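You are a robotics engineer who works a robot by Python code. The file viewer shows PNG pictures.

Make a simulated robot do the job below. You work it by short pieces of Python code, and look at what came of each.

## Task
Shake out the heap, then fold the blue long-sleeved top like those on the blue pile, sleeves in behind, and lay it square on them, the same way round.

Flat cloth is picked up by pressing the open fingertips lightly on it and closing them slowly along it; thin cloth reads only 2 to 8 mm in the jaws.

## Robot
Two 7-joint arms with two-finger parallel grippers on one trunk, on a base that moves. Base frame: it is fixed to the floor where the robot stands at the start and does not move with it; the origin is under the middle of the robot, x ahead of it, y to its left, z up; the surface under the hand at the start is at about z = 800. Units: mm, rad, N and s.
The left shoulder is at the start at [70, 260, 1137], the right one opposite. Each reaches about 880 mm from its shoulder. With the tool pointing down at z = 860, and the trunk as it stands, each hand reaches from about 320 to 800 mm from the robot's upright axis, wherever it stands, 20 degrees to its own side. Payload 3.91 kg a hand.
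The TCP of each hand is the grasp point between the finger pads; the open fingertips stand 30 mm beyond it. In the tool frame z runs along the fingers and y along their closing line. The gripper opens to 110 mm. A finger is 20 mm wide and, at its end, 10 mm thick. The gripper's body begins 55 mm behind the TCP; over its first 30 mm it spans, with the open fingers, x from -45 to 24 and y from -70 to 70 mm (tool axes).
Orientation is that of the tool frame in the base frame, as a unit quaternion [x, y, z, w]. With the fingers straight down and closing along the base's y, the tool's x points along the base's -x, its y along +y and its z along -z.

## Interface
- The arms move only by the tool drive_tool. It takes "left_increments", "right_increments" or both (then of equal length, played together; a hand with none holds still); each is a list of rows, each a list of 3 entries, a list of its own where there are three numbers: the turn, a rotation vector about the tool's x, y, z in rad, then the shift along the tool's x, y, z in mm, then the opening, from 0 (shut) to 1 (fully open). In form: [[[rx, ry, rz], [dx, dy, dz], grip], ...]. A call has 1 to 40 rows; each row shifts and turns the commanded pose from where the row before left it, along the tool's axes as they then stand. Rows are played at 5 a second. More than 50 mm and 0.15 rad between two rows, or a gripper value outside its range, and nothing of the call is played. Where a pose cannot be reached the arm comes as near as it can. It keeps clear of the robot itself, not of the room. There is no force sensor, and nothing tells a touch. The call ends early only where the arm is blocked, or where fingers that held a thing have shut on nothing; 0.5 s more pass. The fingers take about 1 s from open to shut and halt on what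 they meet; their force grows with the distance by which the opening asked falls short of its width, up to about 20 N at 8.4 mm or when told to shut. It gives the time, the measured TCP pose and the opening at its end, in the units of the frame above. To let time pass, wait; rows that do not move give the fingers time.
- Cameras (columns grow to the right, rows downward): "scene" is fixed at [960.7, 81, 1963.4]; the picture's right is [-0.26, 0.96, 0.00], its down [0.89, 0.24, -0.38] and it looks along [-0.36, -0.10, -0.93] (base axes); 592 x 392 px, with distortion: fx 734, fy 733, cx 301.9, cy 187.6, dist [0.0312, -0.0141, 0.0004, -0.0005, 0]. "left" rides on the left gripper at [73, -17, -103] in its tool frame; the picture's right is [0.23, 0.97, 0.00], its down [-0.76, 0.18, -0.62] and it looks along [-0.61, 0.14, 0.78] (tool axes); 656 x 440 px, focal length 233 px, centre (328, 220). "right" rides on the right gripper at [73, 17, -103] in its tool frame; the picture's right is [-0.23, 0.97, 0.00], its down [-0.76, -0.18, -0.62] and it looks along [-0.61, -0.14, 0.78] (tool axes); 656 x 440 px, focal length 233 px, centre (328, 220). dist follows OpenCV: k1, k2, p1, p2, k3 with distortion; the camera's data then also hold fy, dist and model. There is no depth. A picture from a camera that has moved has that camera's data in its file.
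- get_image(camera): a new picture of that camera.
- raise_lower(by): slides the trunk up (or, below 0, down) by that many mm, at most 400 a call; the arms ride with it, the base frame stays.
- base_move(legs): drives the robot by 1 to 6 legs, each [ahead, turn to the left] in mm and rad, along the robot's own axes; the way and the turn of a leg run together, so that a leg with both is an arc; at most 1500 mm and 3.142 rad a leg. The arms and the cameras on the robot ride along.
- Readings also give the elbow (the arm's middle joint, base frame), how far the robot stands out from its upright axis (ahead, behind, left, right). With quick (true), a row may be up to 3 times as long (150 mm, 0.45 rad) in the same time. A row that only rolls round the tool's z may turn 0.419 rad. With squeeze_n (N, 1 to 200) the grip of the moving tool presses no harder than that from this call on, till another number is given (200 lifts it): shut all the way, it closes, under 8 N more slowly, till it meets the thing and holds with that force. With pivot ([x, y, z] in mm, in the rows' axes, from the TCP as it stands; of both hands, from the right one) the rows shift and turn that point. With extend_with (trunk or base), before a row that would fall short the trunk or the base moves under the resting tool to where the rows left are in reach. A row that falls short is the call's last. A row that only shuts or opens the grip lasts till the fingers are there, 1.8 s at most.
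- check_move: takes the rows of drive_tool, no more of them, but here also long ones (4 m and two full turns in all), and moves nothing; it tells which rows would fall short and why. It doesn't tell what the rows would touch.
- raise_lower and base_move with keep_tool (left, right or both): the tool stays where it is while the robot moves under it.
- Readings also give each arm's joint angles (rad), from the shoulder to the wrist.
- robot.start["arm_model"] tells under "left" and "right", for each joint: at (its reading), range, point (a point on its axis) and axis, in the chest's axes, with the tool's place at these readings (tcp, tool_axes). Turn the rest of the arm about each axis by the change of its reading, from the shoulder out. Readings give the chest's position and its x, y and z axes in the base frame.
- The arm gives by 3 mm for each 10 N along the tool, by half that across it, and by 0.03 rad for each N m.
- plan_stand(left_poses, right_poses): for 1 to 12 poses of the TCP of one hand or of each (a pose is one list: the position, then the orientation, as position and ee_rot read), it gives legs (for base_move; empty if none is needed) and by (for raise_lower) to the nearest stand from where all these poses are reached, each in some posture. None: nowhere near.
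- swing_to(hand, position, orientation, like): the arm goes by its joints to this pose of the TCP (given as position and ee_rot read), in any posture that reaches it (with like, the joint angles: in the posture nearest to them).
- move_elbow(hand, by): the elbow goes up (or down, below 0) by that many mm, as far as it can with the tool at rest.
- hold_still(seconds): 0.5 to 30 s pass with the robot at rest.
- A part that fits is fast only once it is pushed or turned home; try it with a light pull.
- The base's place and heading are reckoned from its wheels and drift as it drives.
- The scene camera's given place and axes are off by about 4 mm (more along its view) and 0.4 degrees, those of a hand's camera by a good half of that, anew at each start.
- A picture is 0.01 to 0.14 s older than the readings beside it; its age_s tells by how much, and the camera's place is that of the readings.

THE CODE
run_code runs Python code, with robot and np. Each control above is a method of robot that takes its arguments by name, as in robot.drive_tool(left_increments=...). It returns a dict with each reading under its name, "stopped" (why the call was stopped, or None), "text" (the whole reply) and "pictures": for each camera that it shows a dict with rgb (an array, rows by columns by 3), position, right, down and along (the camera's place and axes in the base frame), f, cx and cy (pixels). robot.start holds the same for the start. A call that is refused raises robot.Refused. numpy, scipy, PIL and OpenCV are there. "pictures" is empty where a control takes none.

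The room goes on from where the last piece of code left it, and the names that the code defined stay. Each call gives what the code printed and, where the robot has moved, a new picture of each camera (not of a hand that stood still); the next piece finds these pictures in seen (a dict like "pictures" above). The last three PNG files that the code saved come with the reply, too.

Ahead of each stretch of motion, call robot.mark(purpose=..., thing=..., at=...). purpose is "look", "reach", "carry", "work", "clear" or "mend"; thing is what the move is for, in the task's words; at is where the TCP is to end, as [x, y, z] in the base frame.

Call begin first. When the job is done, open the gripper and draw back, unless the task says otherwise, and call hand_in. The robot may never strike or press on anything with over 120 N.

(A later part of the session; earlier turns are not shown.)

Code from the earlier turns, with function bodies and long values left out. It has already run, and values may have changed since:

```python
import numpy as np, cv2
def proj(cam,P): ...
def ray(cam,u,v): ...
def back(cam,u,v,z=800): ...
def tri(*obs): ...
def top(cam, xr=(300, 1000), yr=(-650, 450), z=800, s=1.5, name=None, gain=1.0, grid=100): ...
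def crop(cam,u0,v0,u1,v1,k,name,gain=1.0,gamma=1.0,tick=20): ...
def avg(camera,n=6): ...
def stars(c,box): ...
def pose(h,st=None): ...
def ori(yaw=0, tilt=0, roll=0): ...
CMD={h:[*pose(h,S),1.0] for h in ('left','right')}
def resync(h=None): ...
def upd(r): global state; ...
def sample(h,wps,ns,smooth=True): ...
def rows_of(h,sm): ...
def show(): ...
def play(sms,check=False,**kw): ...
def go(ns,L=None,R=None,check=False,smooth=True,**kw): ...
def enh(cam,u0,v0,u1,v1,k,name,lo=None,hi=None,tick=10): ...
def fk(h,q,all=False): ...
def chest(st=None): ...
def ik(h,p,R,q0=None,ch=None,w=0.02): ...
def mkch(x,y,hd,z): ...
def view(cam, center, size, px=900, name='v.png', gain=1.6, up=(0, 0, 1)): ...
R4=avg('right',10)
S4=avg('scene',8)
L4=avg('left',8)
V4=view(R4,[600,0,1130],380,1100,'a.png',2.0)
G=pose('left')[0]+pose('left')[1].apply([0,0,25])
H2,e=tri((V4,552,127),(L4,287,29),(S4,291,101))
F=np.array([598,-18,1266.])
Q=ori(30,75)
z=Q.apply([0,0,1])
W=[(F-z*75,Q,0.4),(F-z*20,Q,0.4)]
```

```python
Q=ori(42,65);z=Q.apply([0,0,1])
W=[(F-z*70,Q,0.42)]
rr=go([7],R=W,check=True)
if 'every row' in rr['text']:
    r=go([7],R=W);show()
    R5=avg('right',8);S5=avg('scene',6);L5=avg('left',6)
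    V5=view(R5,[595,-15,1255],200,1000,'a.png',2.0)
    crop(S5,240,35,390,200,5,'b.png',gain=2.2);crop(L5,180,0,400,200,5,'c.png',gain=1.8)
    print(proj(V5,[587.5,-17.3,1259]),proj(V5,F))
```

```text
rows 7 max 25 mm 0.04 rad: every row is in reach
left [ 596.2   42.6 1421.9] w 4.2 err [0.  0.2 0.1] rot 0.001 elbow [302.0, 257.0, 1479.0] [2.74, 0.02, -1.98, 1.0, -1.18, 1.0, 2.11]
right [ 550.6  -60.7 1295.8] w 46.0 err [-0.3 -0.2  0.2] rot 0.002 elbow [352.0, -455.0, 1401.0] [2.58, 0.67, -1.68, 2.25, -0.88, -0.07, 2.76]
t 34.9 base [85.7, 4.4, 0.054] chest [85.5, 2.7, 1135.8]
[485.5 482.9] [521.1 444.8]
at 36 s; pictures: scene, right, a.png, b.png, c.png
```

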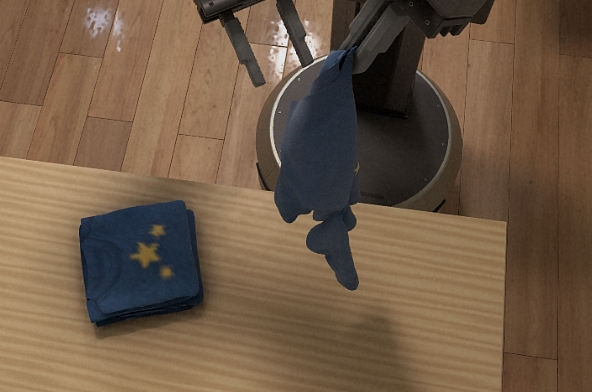

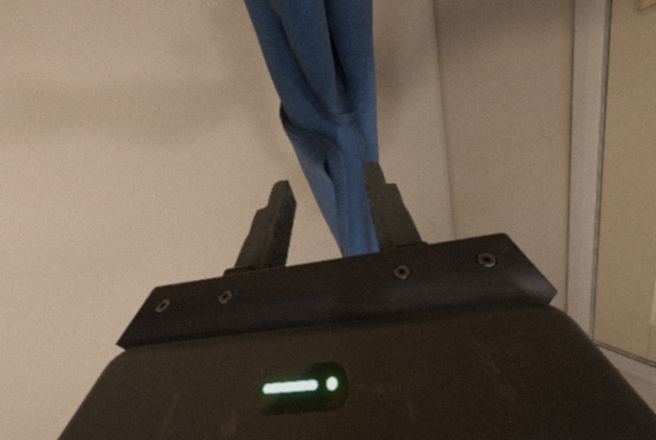

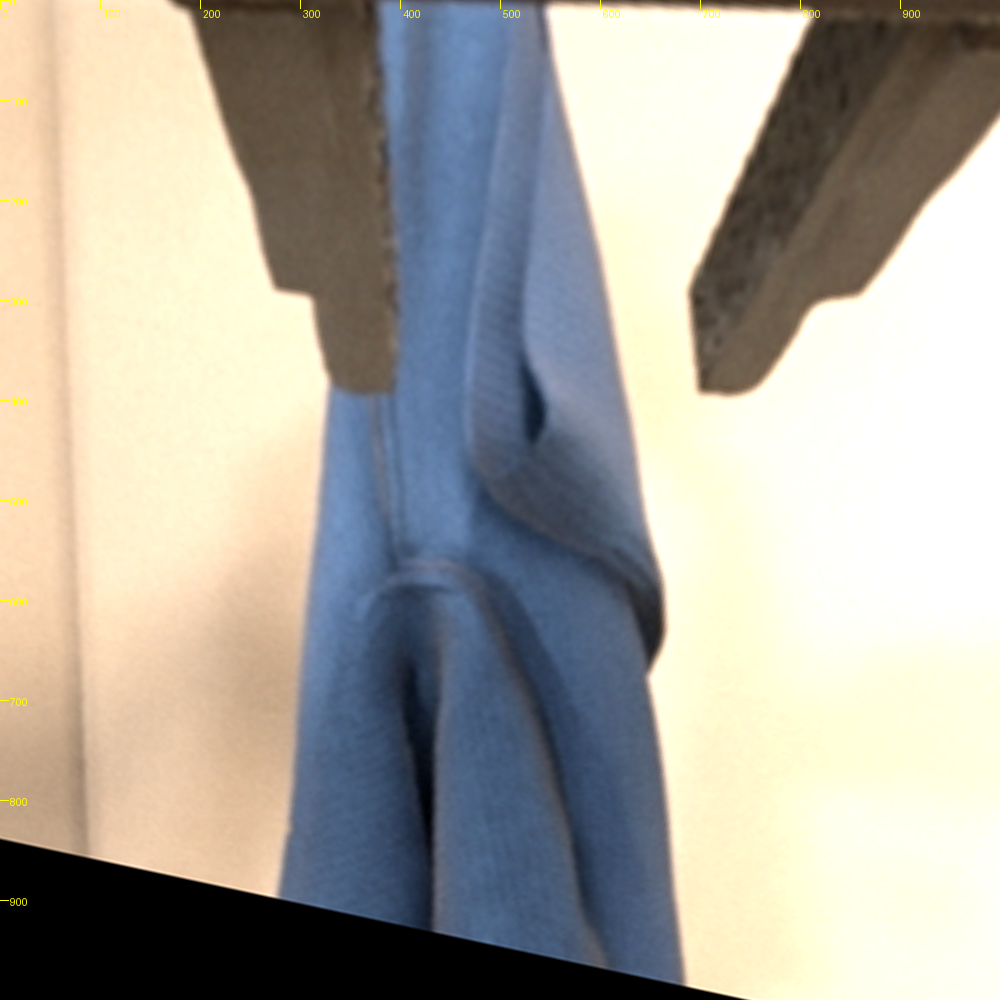

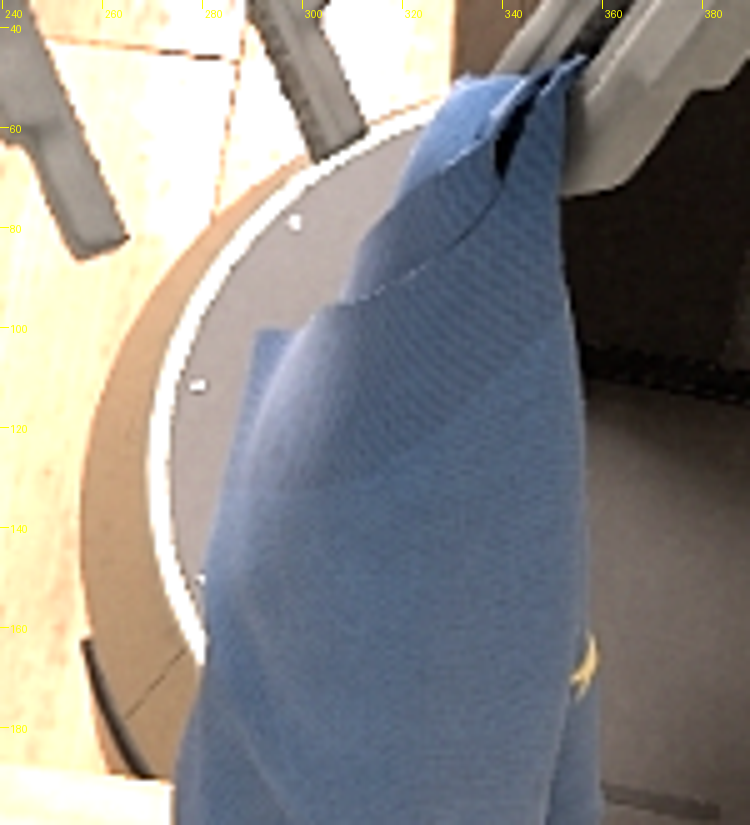

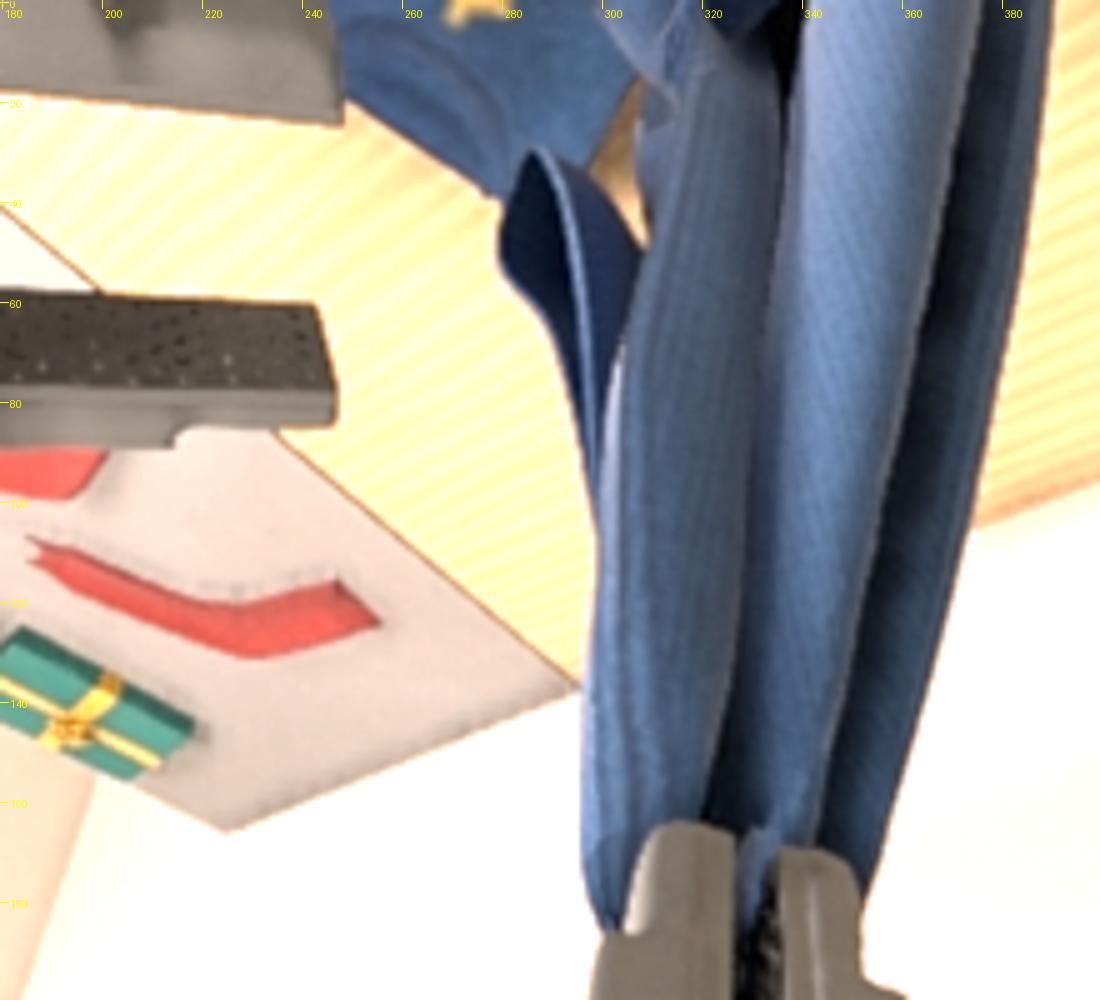

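```python
print('armpit',tri((V5,400,562),(V4,530,217)),tri((V5,400,562),(L5,315,20)))
print('corner',tri((V5,480,478),(L5,287.5,29),(V4,550,125)))
print('outer bulge',tri((V5,545,410),(L5,279.5,50)))
print('seam',tri((V5,600,560),(L5,308,49)))
c=Q.apply([0,1,0]);print(c,z)
for p in [tri((V5,400,562),(V4,530,217))[0],tri((V5,480,478),(L5,287.5,29),(V4,550,125))[0],tri((V5,545,410),(L5,279.5,50))[0],tri((V5,600,560),(L5,308,49))[0]]:
    print(Q.inv().apply(p-F))
```

```text
armpit (array([ 597.2,   11.7, 1240.7]), [array([10.4, -5.5]), array([-6.8,  3.8])]) (array([ 593.6,    5.9, 1243.4]), [array([ 18.8, -13. ]), array([ 1.1, -7.4])])
corner (array([ 587.3,  -16.3, 1259.8]), [array([0.8, 0.8]), array([-0.2,  1.6]), array([-3.4,  2.1])])
outer bulge (array([ 592.3,  -26.6, 1272.1]), [array([-5. ,  4.3]), array([-0.4,  1.6])])
seam (array([ 620.1,  -21.6, 1239.4]), [array([-5.6,  4.4]), array([-0.5,  1.8])])
[-0.7  0.7 -0. ] [ 0.7  0.6 -0.4]
[14.7 22.6 28.2]
[ 8.5  8.4 -3.6]
[ -1.3  -2.6 -11.7]
[ 18.2 -17.5  24. ]
at 36 s; pictures: none, as the robot has not moved
```

```python
T=F+Q.apply([0,0,-15])
robot.mark(purpose='reach',thing='second hem corner of the blue top',at=T.tolist())
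r=go([5,4,2],R=[(T,Q,0.36),(None,None,0),(None,None,0)]);show()
R6=avg('right',4);L6=avg('left',4)
view(R6,F,160,800,'a.png',2.0);crop(L6,180,0,400,200,4,'c.png',gain=1.8)
```

```text
left [ 596.2   42.5 1421.8] w 4.2 err [0.  0.1 0. ] rot 0.000 elbow [302.0, 257.0, 1479.0] [2.74, 0.02, -1.98, 1.0, -1.18, 1.0, 2.11]
right [ 588.3  -27.7 1272.3] w 3.0 err [ 0.4 -0.6 -0. ] rot 0.003 elbow [392.0, -422.0, 1393.0] [2.47, 0.58, -1.7, 2.17, -0.85, -0.18, 2.71]
t 43.9 base [85.7, 4.4, 0.054] chest [85.5, 2.6, 1135.8]
at 44 s; pictures: scene, right, a.png, c.png
```

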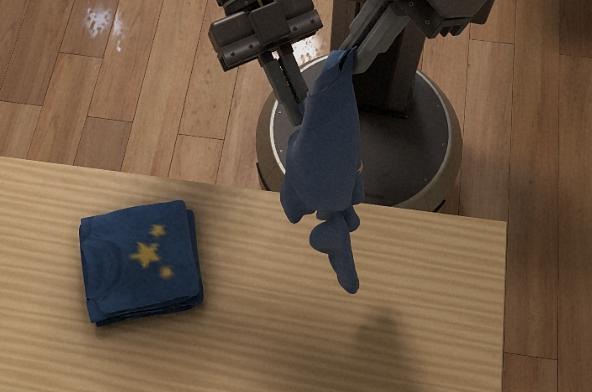

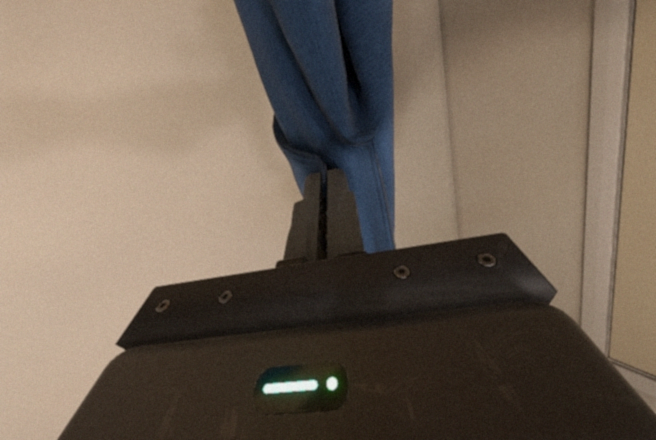

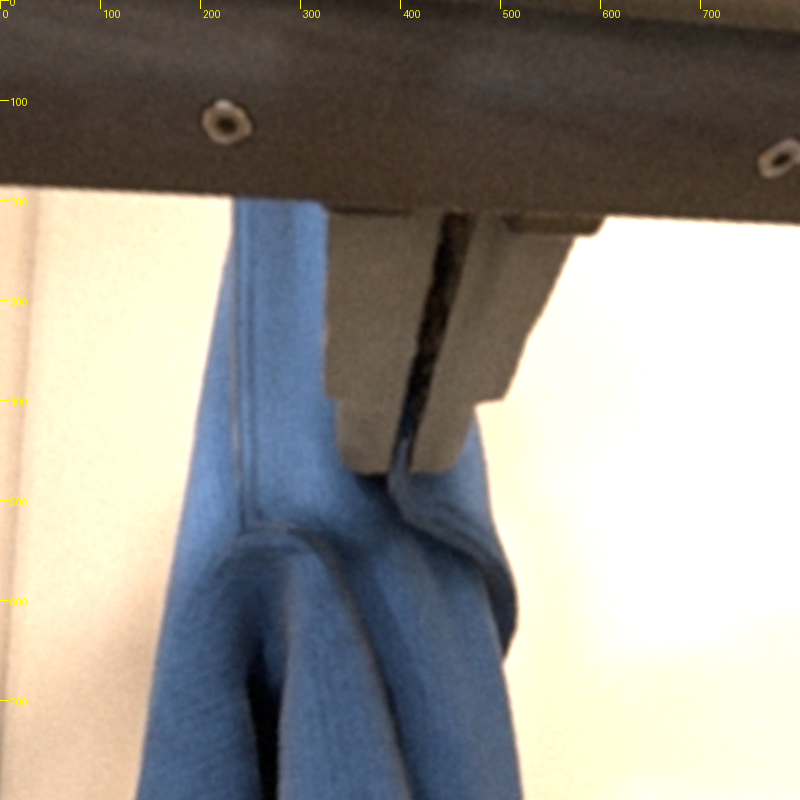

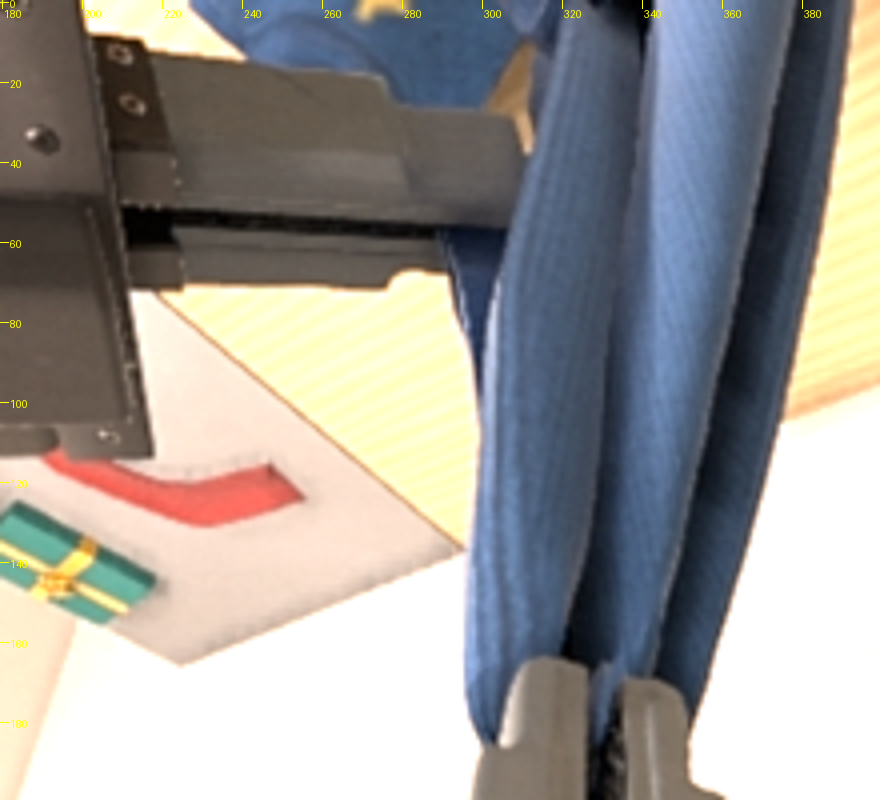

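```python
TH=7.25;eu=np.array([np.cos(np.radians(TH)),np.sin(np.radians(TH)),0]);ev=np.array([-eu[1],eu[0],0])
def W3(u,v,z): return eu*u+ev*v+[0,0,z]
def UV(p): p=np.asarray(p); return np.array([p@eu,p@ev,p[2]])
def PP(p,Q,g=0,d=22): return (np.array(p,float)-Q.apply([0,0,d]),Q,g)
def pinch(h,d=22): return CMD[h][0]+CMD[h][1].apply([0,0,d])
print(UV(pinch('left')),UV(pinch('right')))
QL=ori(TH-75,35);QR=ori(TH+75,35)
WL=[PP(W3(620,25,1380),ori(-55,35)),PP(W3(630,72,1350),QL)]
WR=[PP(W3(615,-90,1305),ori(62,50)),PP(W3(630,-78,1350),QR)]
rr=go([6,6],L=WL,R=WR,check=True)
if 'every row' in rr['text']:
    robot.mark(purpose='work',thing='shake out the blue top: spread it by the hem',at=WL[-1][0].tolist())
    r=go([6,6],L=WL,R=WR);show()
    S7=avg('scene',1);crop(S7,200,20,500,330,3,'a.png',gain=2.0)
```

```text
[ 605.3  -42.4 1403.8] [ 596.2  -89.7 1263. ]
rows 12 max 15 mm 0.09 rad: every row is in reach
left [ 611.5  163.7 1368.1] w 3.8 err [0.4 1.1 0.1] rot 0.004 elbow [324.0, 378.0, 1449.0] [2.64, 0.34, -2.06, 1.2, -1.02, 1.15, 1.61]
right [ 633.3  -10.1 1368.4] w 3.0 err [0.2 0.3 0.4] rot 0.004 elbow [386.0, -274.0, 1447.0] [2.58, 0.16, -2.08, 1.04, -0.87, 1.24, 1.66]
t 46.8 base [85.7, 4.4, 0.054] chest [85.5, 3.1, 1135.6]
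at 47 s; pictures: scene, right, left, a.png
```

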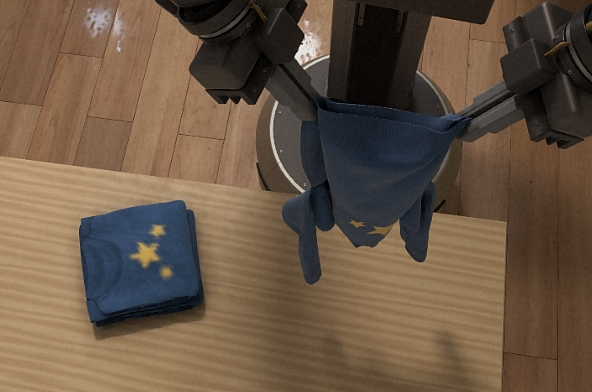

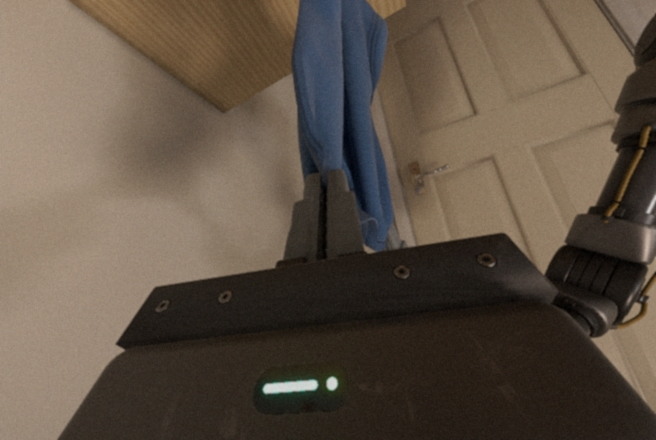

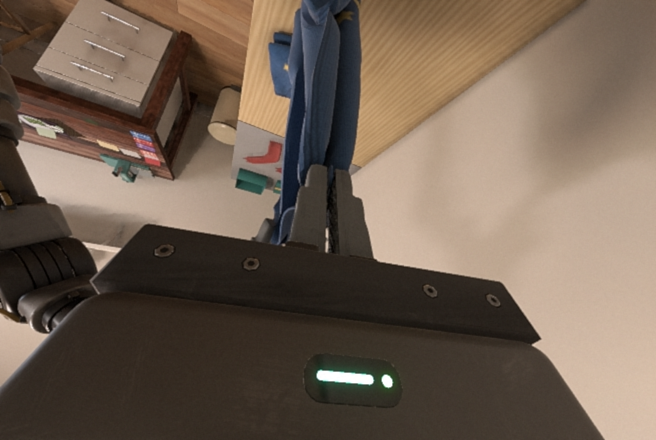

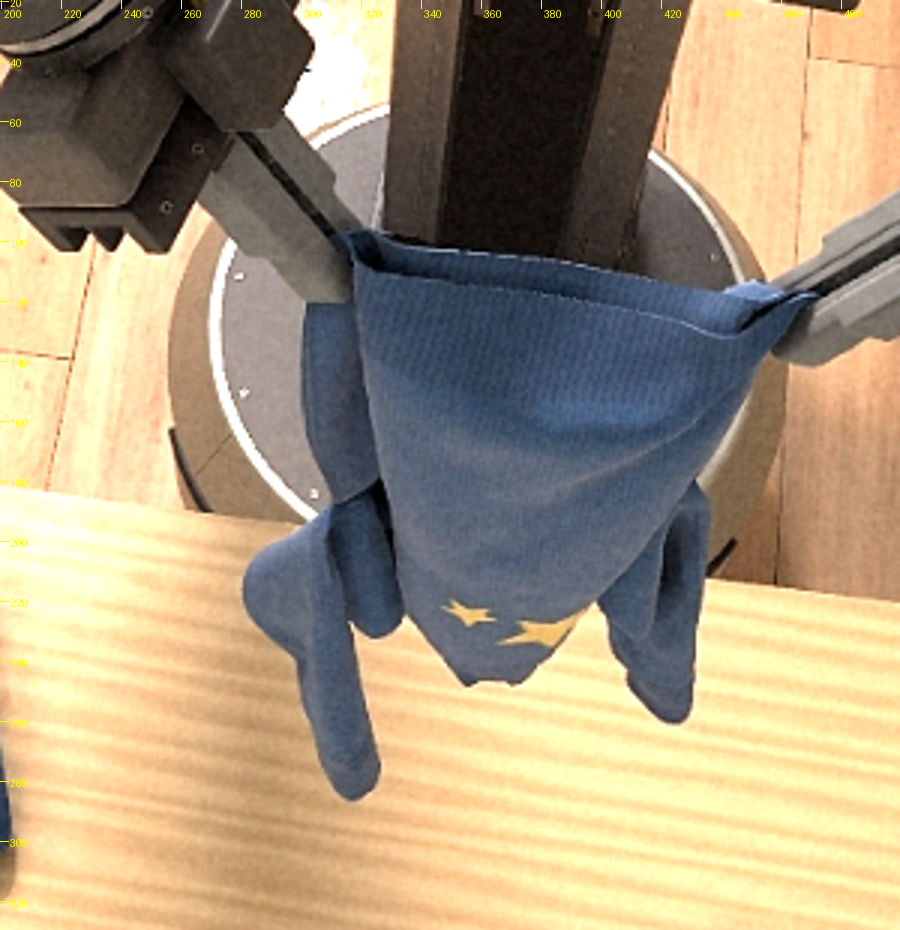

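```python
S7=avg('scene',6);R7=avg('right',6);L7=avg('left',6);S7=avg('scene',6)
crop(S7,270,80,490,300,5,'a.png',gain=2.2)
view(R7,W3(630,0,1220),420,900,'b.png',2.2);view(L7,W3(630,0,1220),420,900,'c.png',1.8)
```

```text
at 51 s; pictures: a.png, b.png, c.png
```

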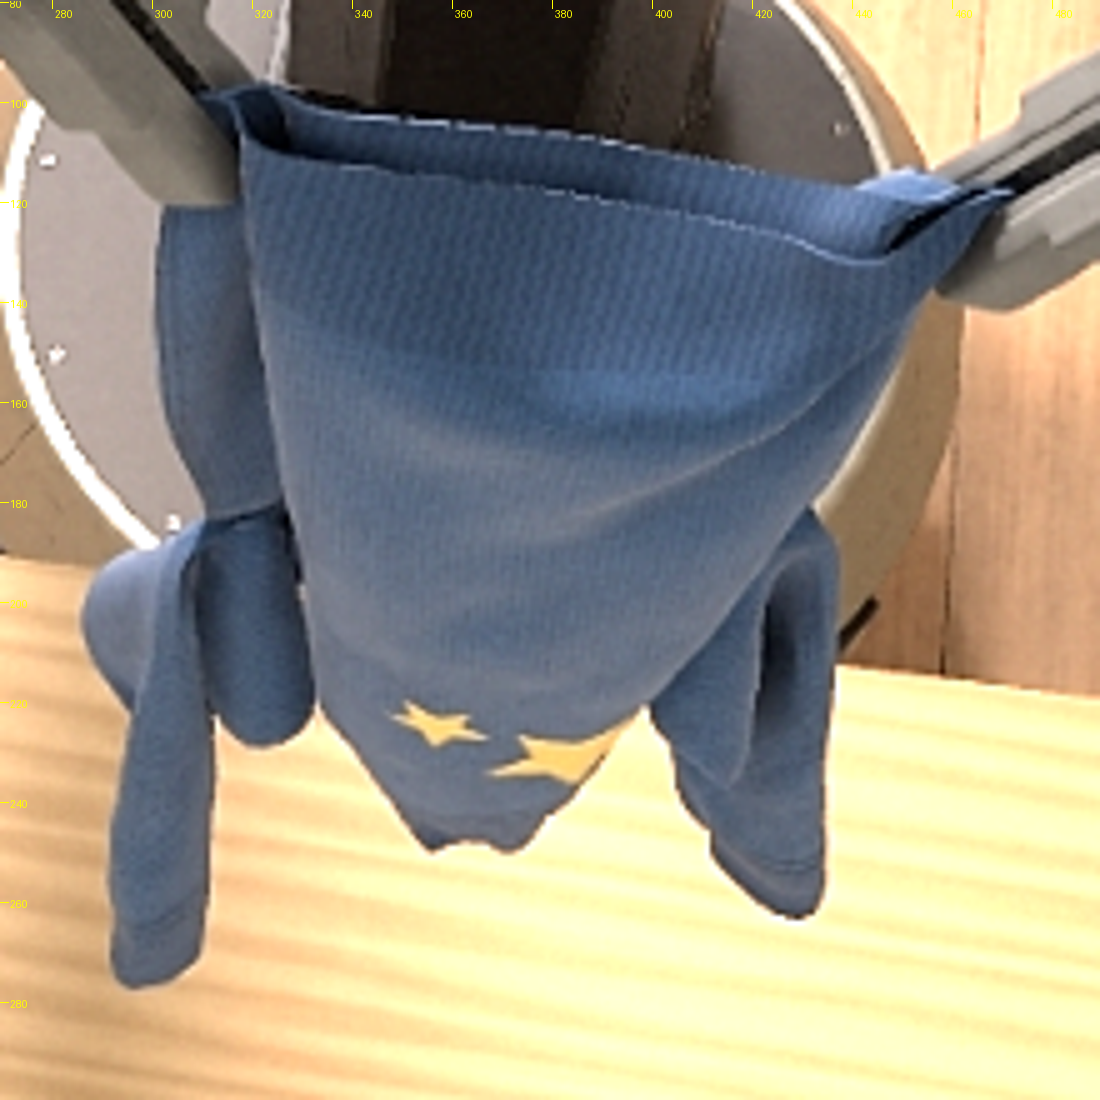

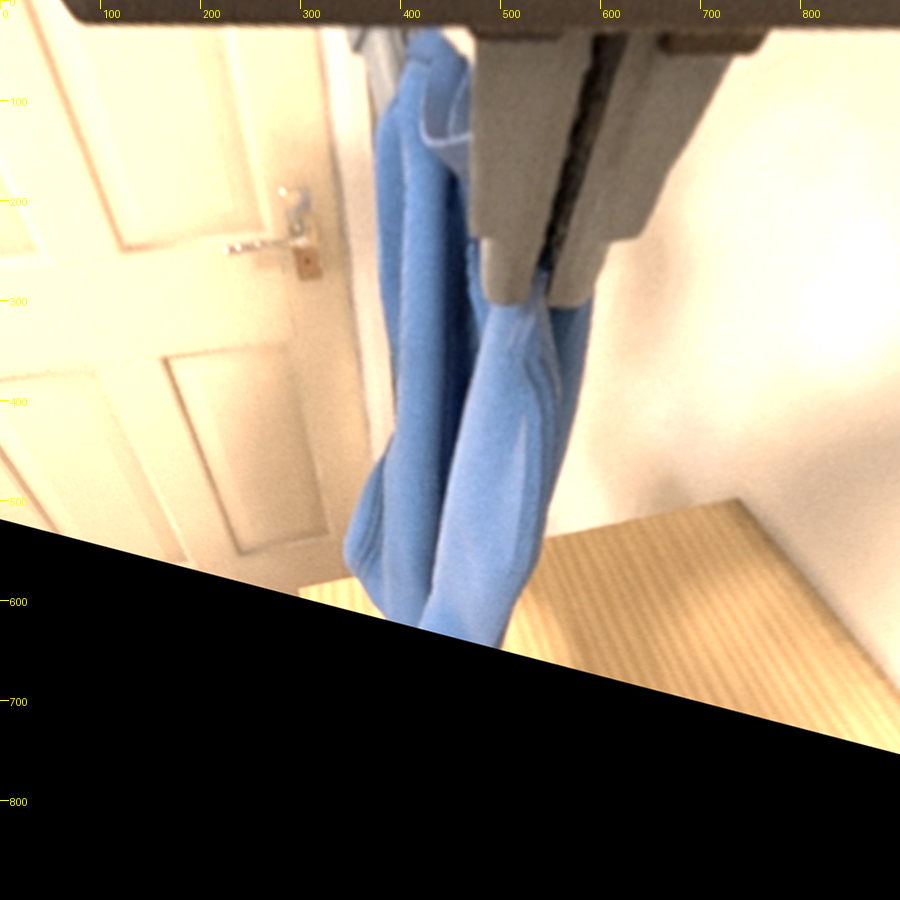

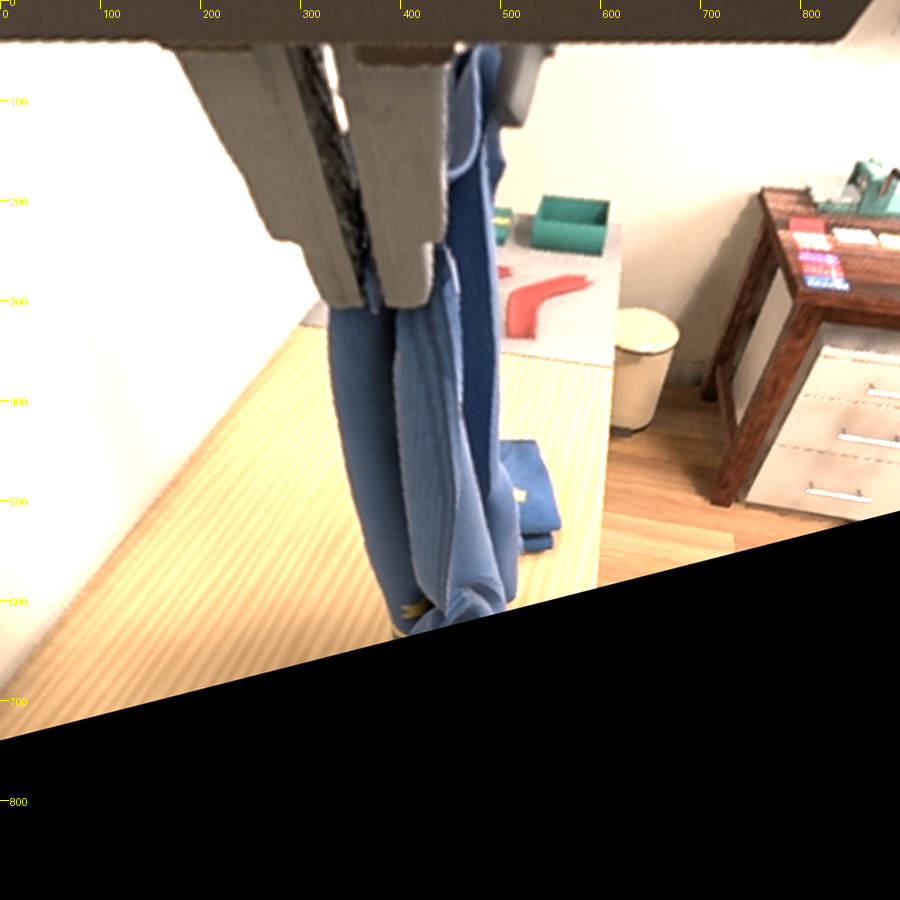

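```python
r=go([4],L=[PP(W3(630,86,1350),QL)],R=[PP(W3(630,-92,1350),QR)]);show()
S7=avg('scene',4);R7=avg('right',4);L7=avg('left',4);S7=avg('scene',3)
crop(S7,260,80,500,300,5,'a.png',gain=2.2)
view(R7,W3(630,0,1220),420,700,'b.png',2.2);view(L7,W3(630,0,1220),420,700,'c.png',1.8)
```

```text
left [ 613.6  173.6 1366. ] w 3.8 err [ 4.3 -2.9 -2. ] rot 0.004 elbow [323.0, 383.0, 1448.0] [2.64, 0.35, -2.09, 1.2, -1.03, 1.16, 1.59]
right [ 635.1  -24.5 1367.3] w 3.0 err [ 0.2 -0.2 -0.7] rot 0.006 elbow [385.0, -284.0, 1447.0] [2.58, 0.18, -2.09, 1.06, -0.88, 1.25, 1.64]
t 52.8 base [85.7, 4.4, 0.054] chest [85.9, 2.6, 1135.6]
at 55 s; pictures: scene, right, left, a.png, b.png, c.png
```

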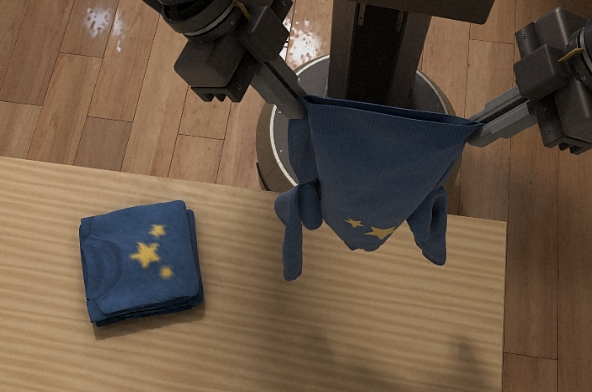

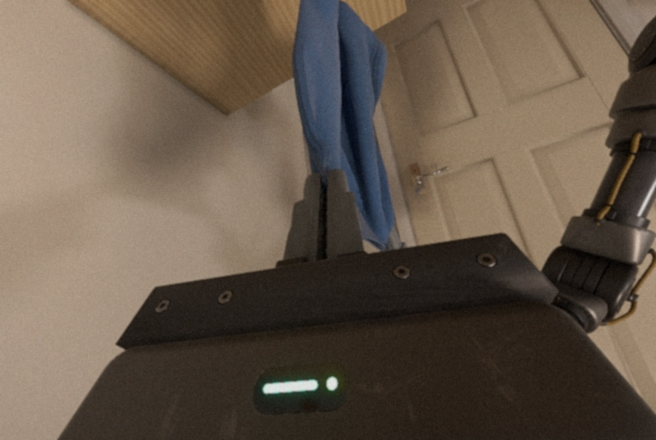

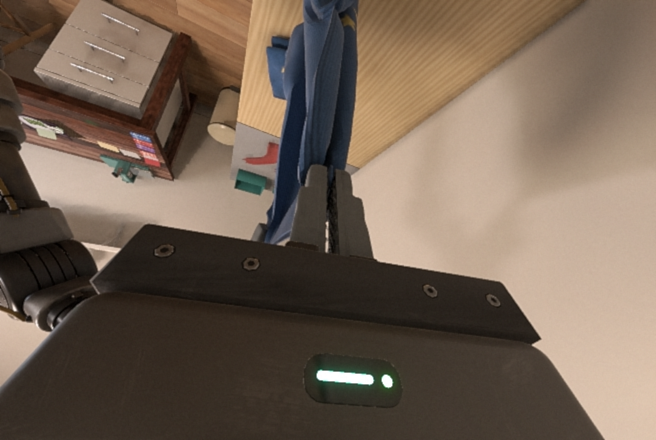

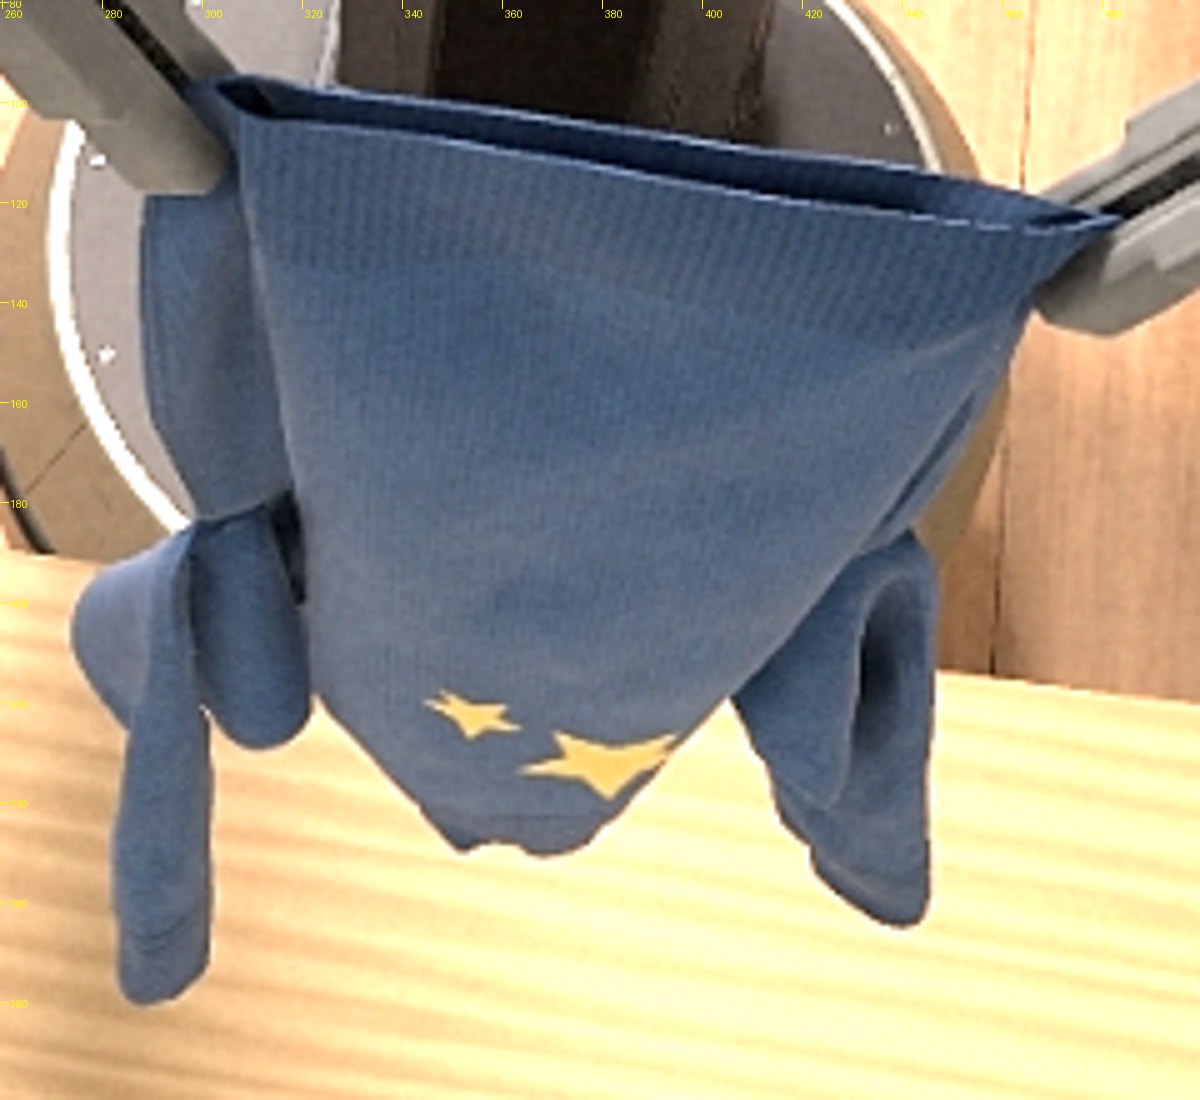

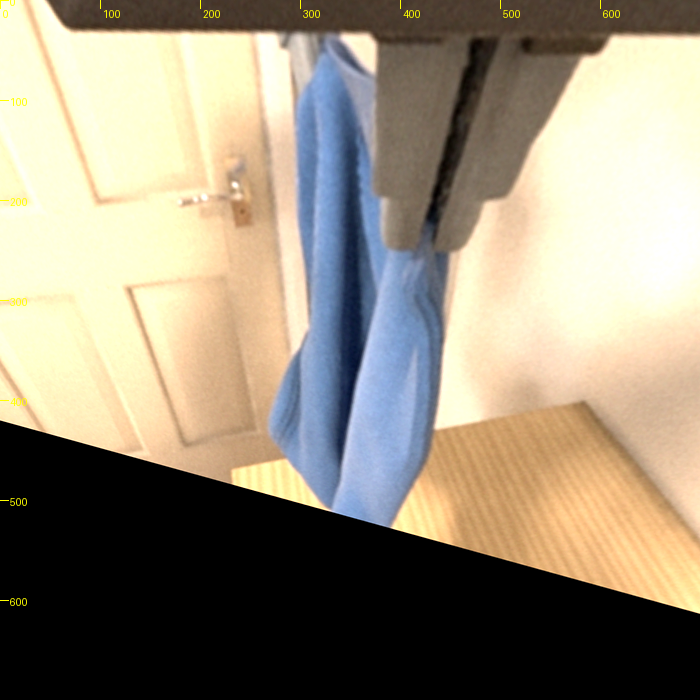

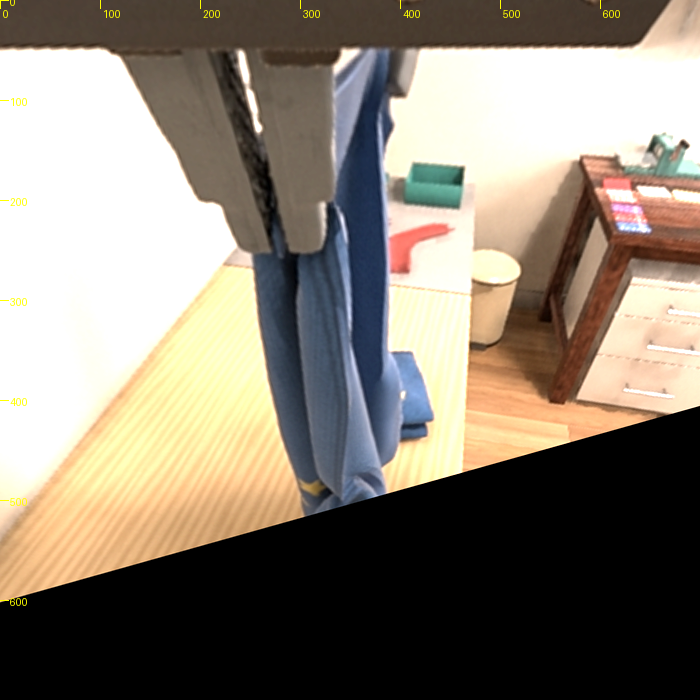

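```python
resync()
robot.mark(purpose='work',thing='shake out the blue top',at=CMD['left'][0].tolist())
def off(h,d): return (CMD[h][0]+d,CMD[h][1],0)
a=W3(-45,0,35);b=W3(40,0,-55);o=np.zeros(3)
seq=[a,a,b,b,a,a,b,b,o,o]
sms={h:[off(h,d) for d in seq] for h in ('left','right')}
rr=play(sms,check=True)
if 'every row' in rr['text']:
    r=play(sms,quick=True);show()
    robot.mark(purpose='carry',thing='the blue top, to lay it flat on the table',at=W3(900,100,840).tolist())
    r=upd(robot.base_move(legs=[[108,0.070]]));resync();show()
    S8=avg('scene',1);crop(S8,260,150,560,392,4,'a.png',gain=2.0)
```

```text
rows 10 max 124 mm 0.00 rad: every row is in reach
STOPPED stopped in row 10 (left hand): the arm was blocked; the commanded pose is now the measured one
clock: 57.7
left_position: [642.5, 187.8, 1370.0]
left_ee_rot: [0.52, 0.792, -0.161, 0.275]
left_gripper_width: 3.8
left_joint angles: [2.658, 0.393, -2.08, 1.213, -0.995, 1.108, 1.613]
left_elbow: [314.0, 397.0, 1448.0]
right_position: [667.2, -41.5, 1371.8]
right_ee_rot: [-0.61, 0.729, 0.185, 0.251]
right_gripper_width: 3.0
right_joint angles: [2.608, 0.223, -2.087, 1.077, -0.887, 1.19, 1.637]
right_elbow: [377.0, -299.0, 1451.0]
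left joints allow a turn about the tool's z of: [5.236, -1.571]
right joints allow a turn about the tool's z of: [1.745, -5.411]
trunk travel left (down, up): [-647
left [ 642.5  187.8 1370. ] w 3.8 err [0. 0. 0.] rot 0.000 elbow [314.0, 397.0, 1448.0] [2.66, 0.39, -2.08, 1.21, -1.0, 1.11, 1.61]
right [ 667.2  -41.5 1371.8] w 3.0 err [0. 0. 0.] rot 0.000 elbow [377.0, -299.0, 1451.0] [2.61, 0.22, -2.09, 1.08, -0.89, 1.19, 1.64]
t 57.7 base [88.1, 2.9, 0.055] chest [107.3, 3.6, 1137.0]
left [ 680.   225.3 1380. ] w 3.8 err [0. 0. 0.] rot 0.000 elbow [390.0, 421.0, 1449.0] [2.66, 0.39, -2.07, 1.24, -1.02, 1.11, 1.61]
right [ 717.7    6.6 1379.8] w 2.7 err [0. 0. 0.] rot 0.000 elbow [501.0, -269.0, 1452.0] [2.61, 0.23, -2.07, 1.12, -0.91, 1.18, 1.64]
t 59.7 base [190.1, 13.3, 0.133] chest [175.0, 10.5, 1137.2]
at 60 s; pictures: scene, right, left, a.png
```

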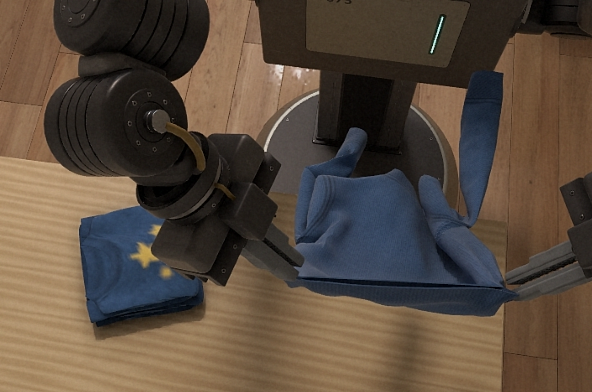

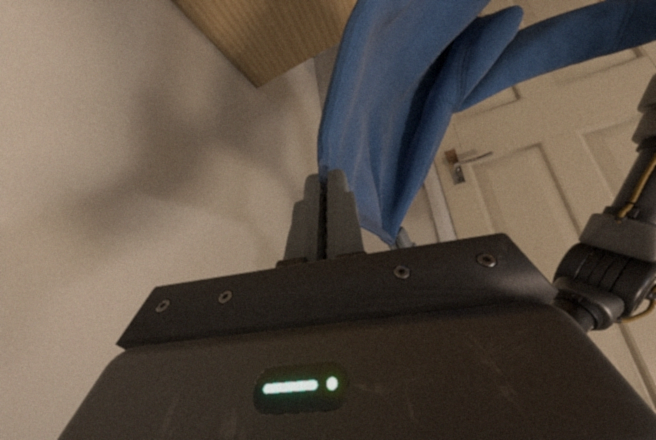

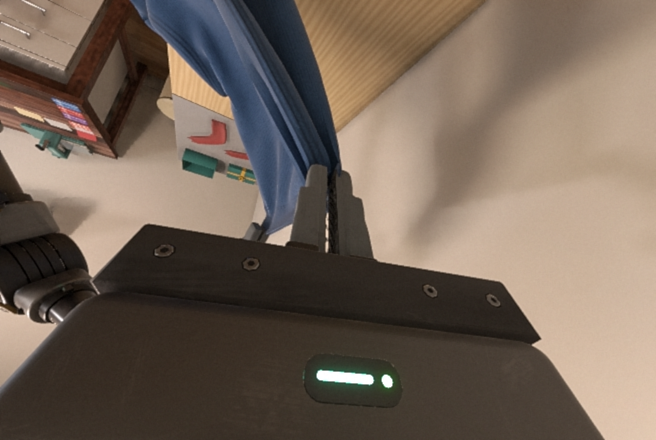

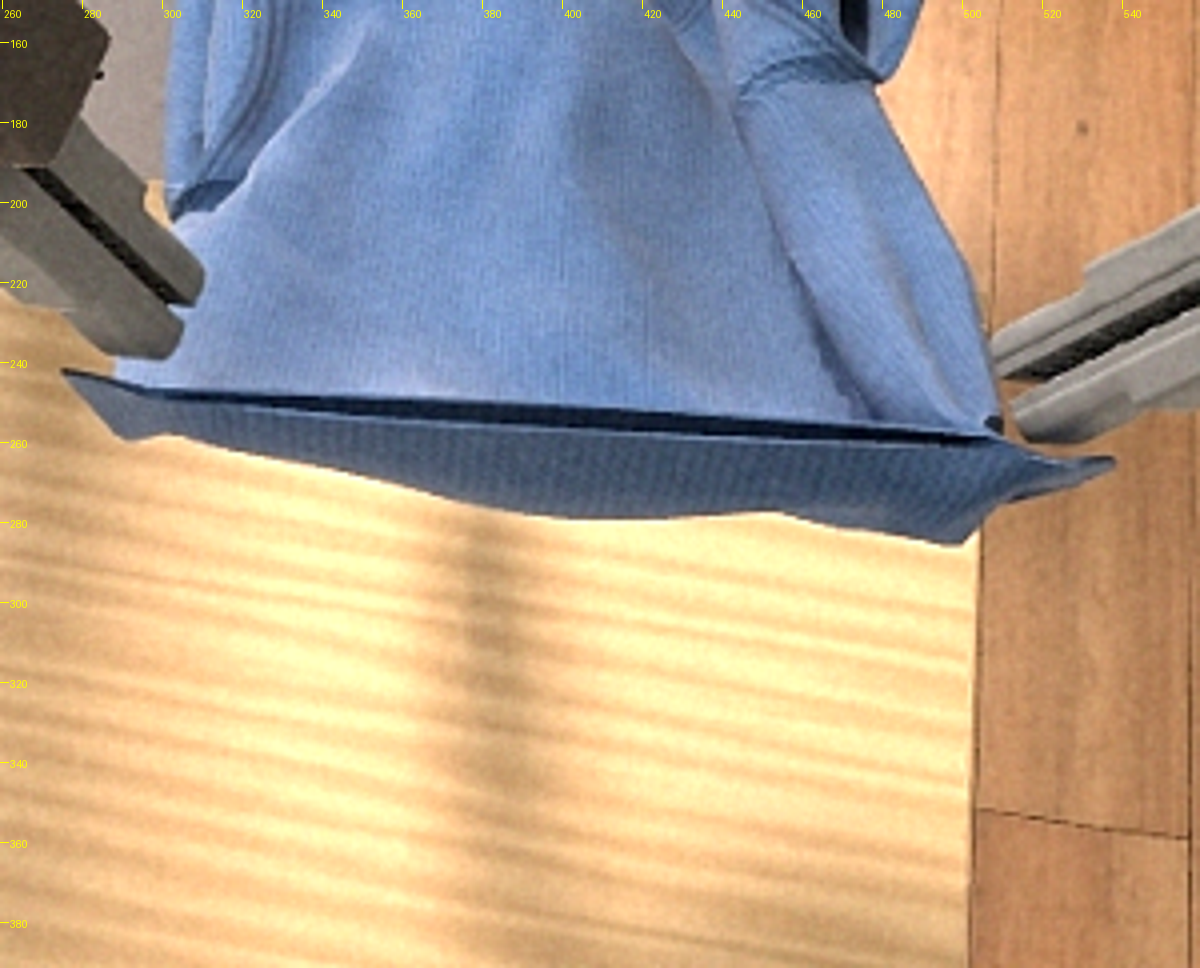

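```python
r=upd(robot.hold_still(seconds=2));resync();show()
print(UV(pinch('left')),UV(pinch('right')),np.linalg.norm(pinch('left')-pinch('right')))
S8=avg('scene',1);crop(S8,260,150,560,392,4,'a.png',gain=2.0)
R8=avg('right',1);L8=avg('left',1)
crop(R8,230,60,430,280,4,'b.png',gain=2.0);crop(L8,230,60,430,280,4,'c.png',gain=1.8)
```

```text
left [ 728.   231.4 1364.3] w 3.8 err [0. 0. 0.] rot 0.000 elbow [412.0, 402.0, 1445.0] [2.61, 0.33, -2.14, 1.12, -1.0, 1.18, 1.56]
right [ 767.7   13.2 1363.3] w 2.7 err [0. 0. 0.] rot 0.000 elbow [517.0, -243.0, 1443.0] [2.56, 0.16, -2.15, 0.98, -0.88, 1.27, 1.6]
t 65.7 base [190.4, 13.3, 0.133] chest [190.1, 12.7, 1136.6]
[ 756.   125.7 1346.4] [ 766.3  -71.6 1345.2] 197.6235913543293
at 67 s; pictures: scene, right, left, a.png, b.png, c.png
```

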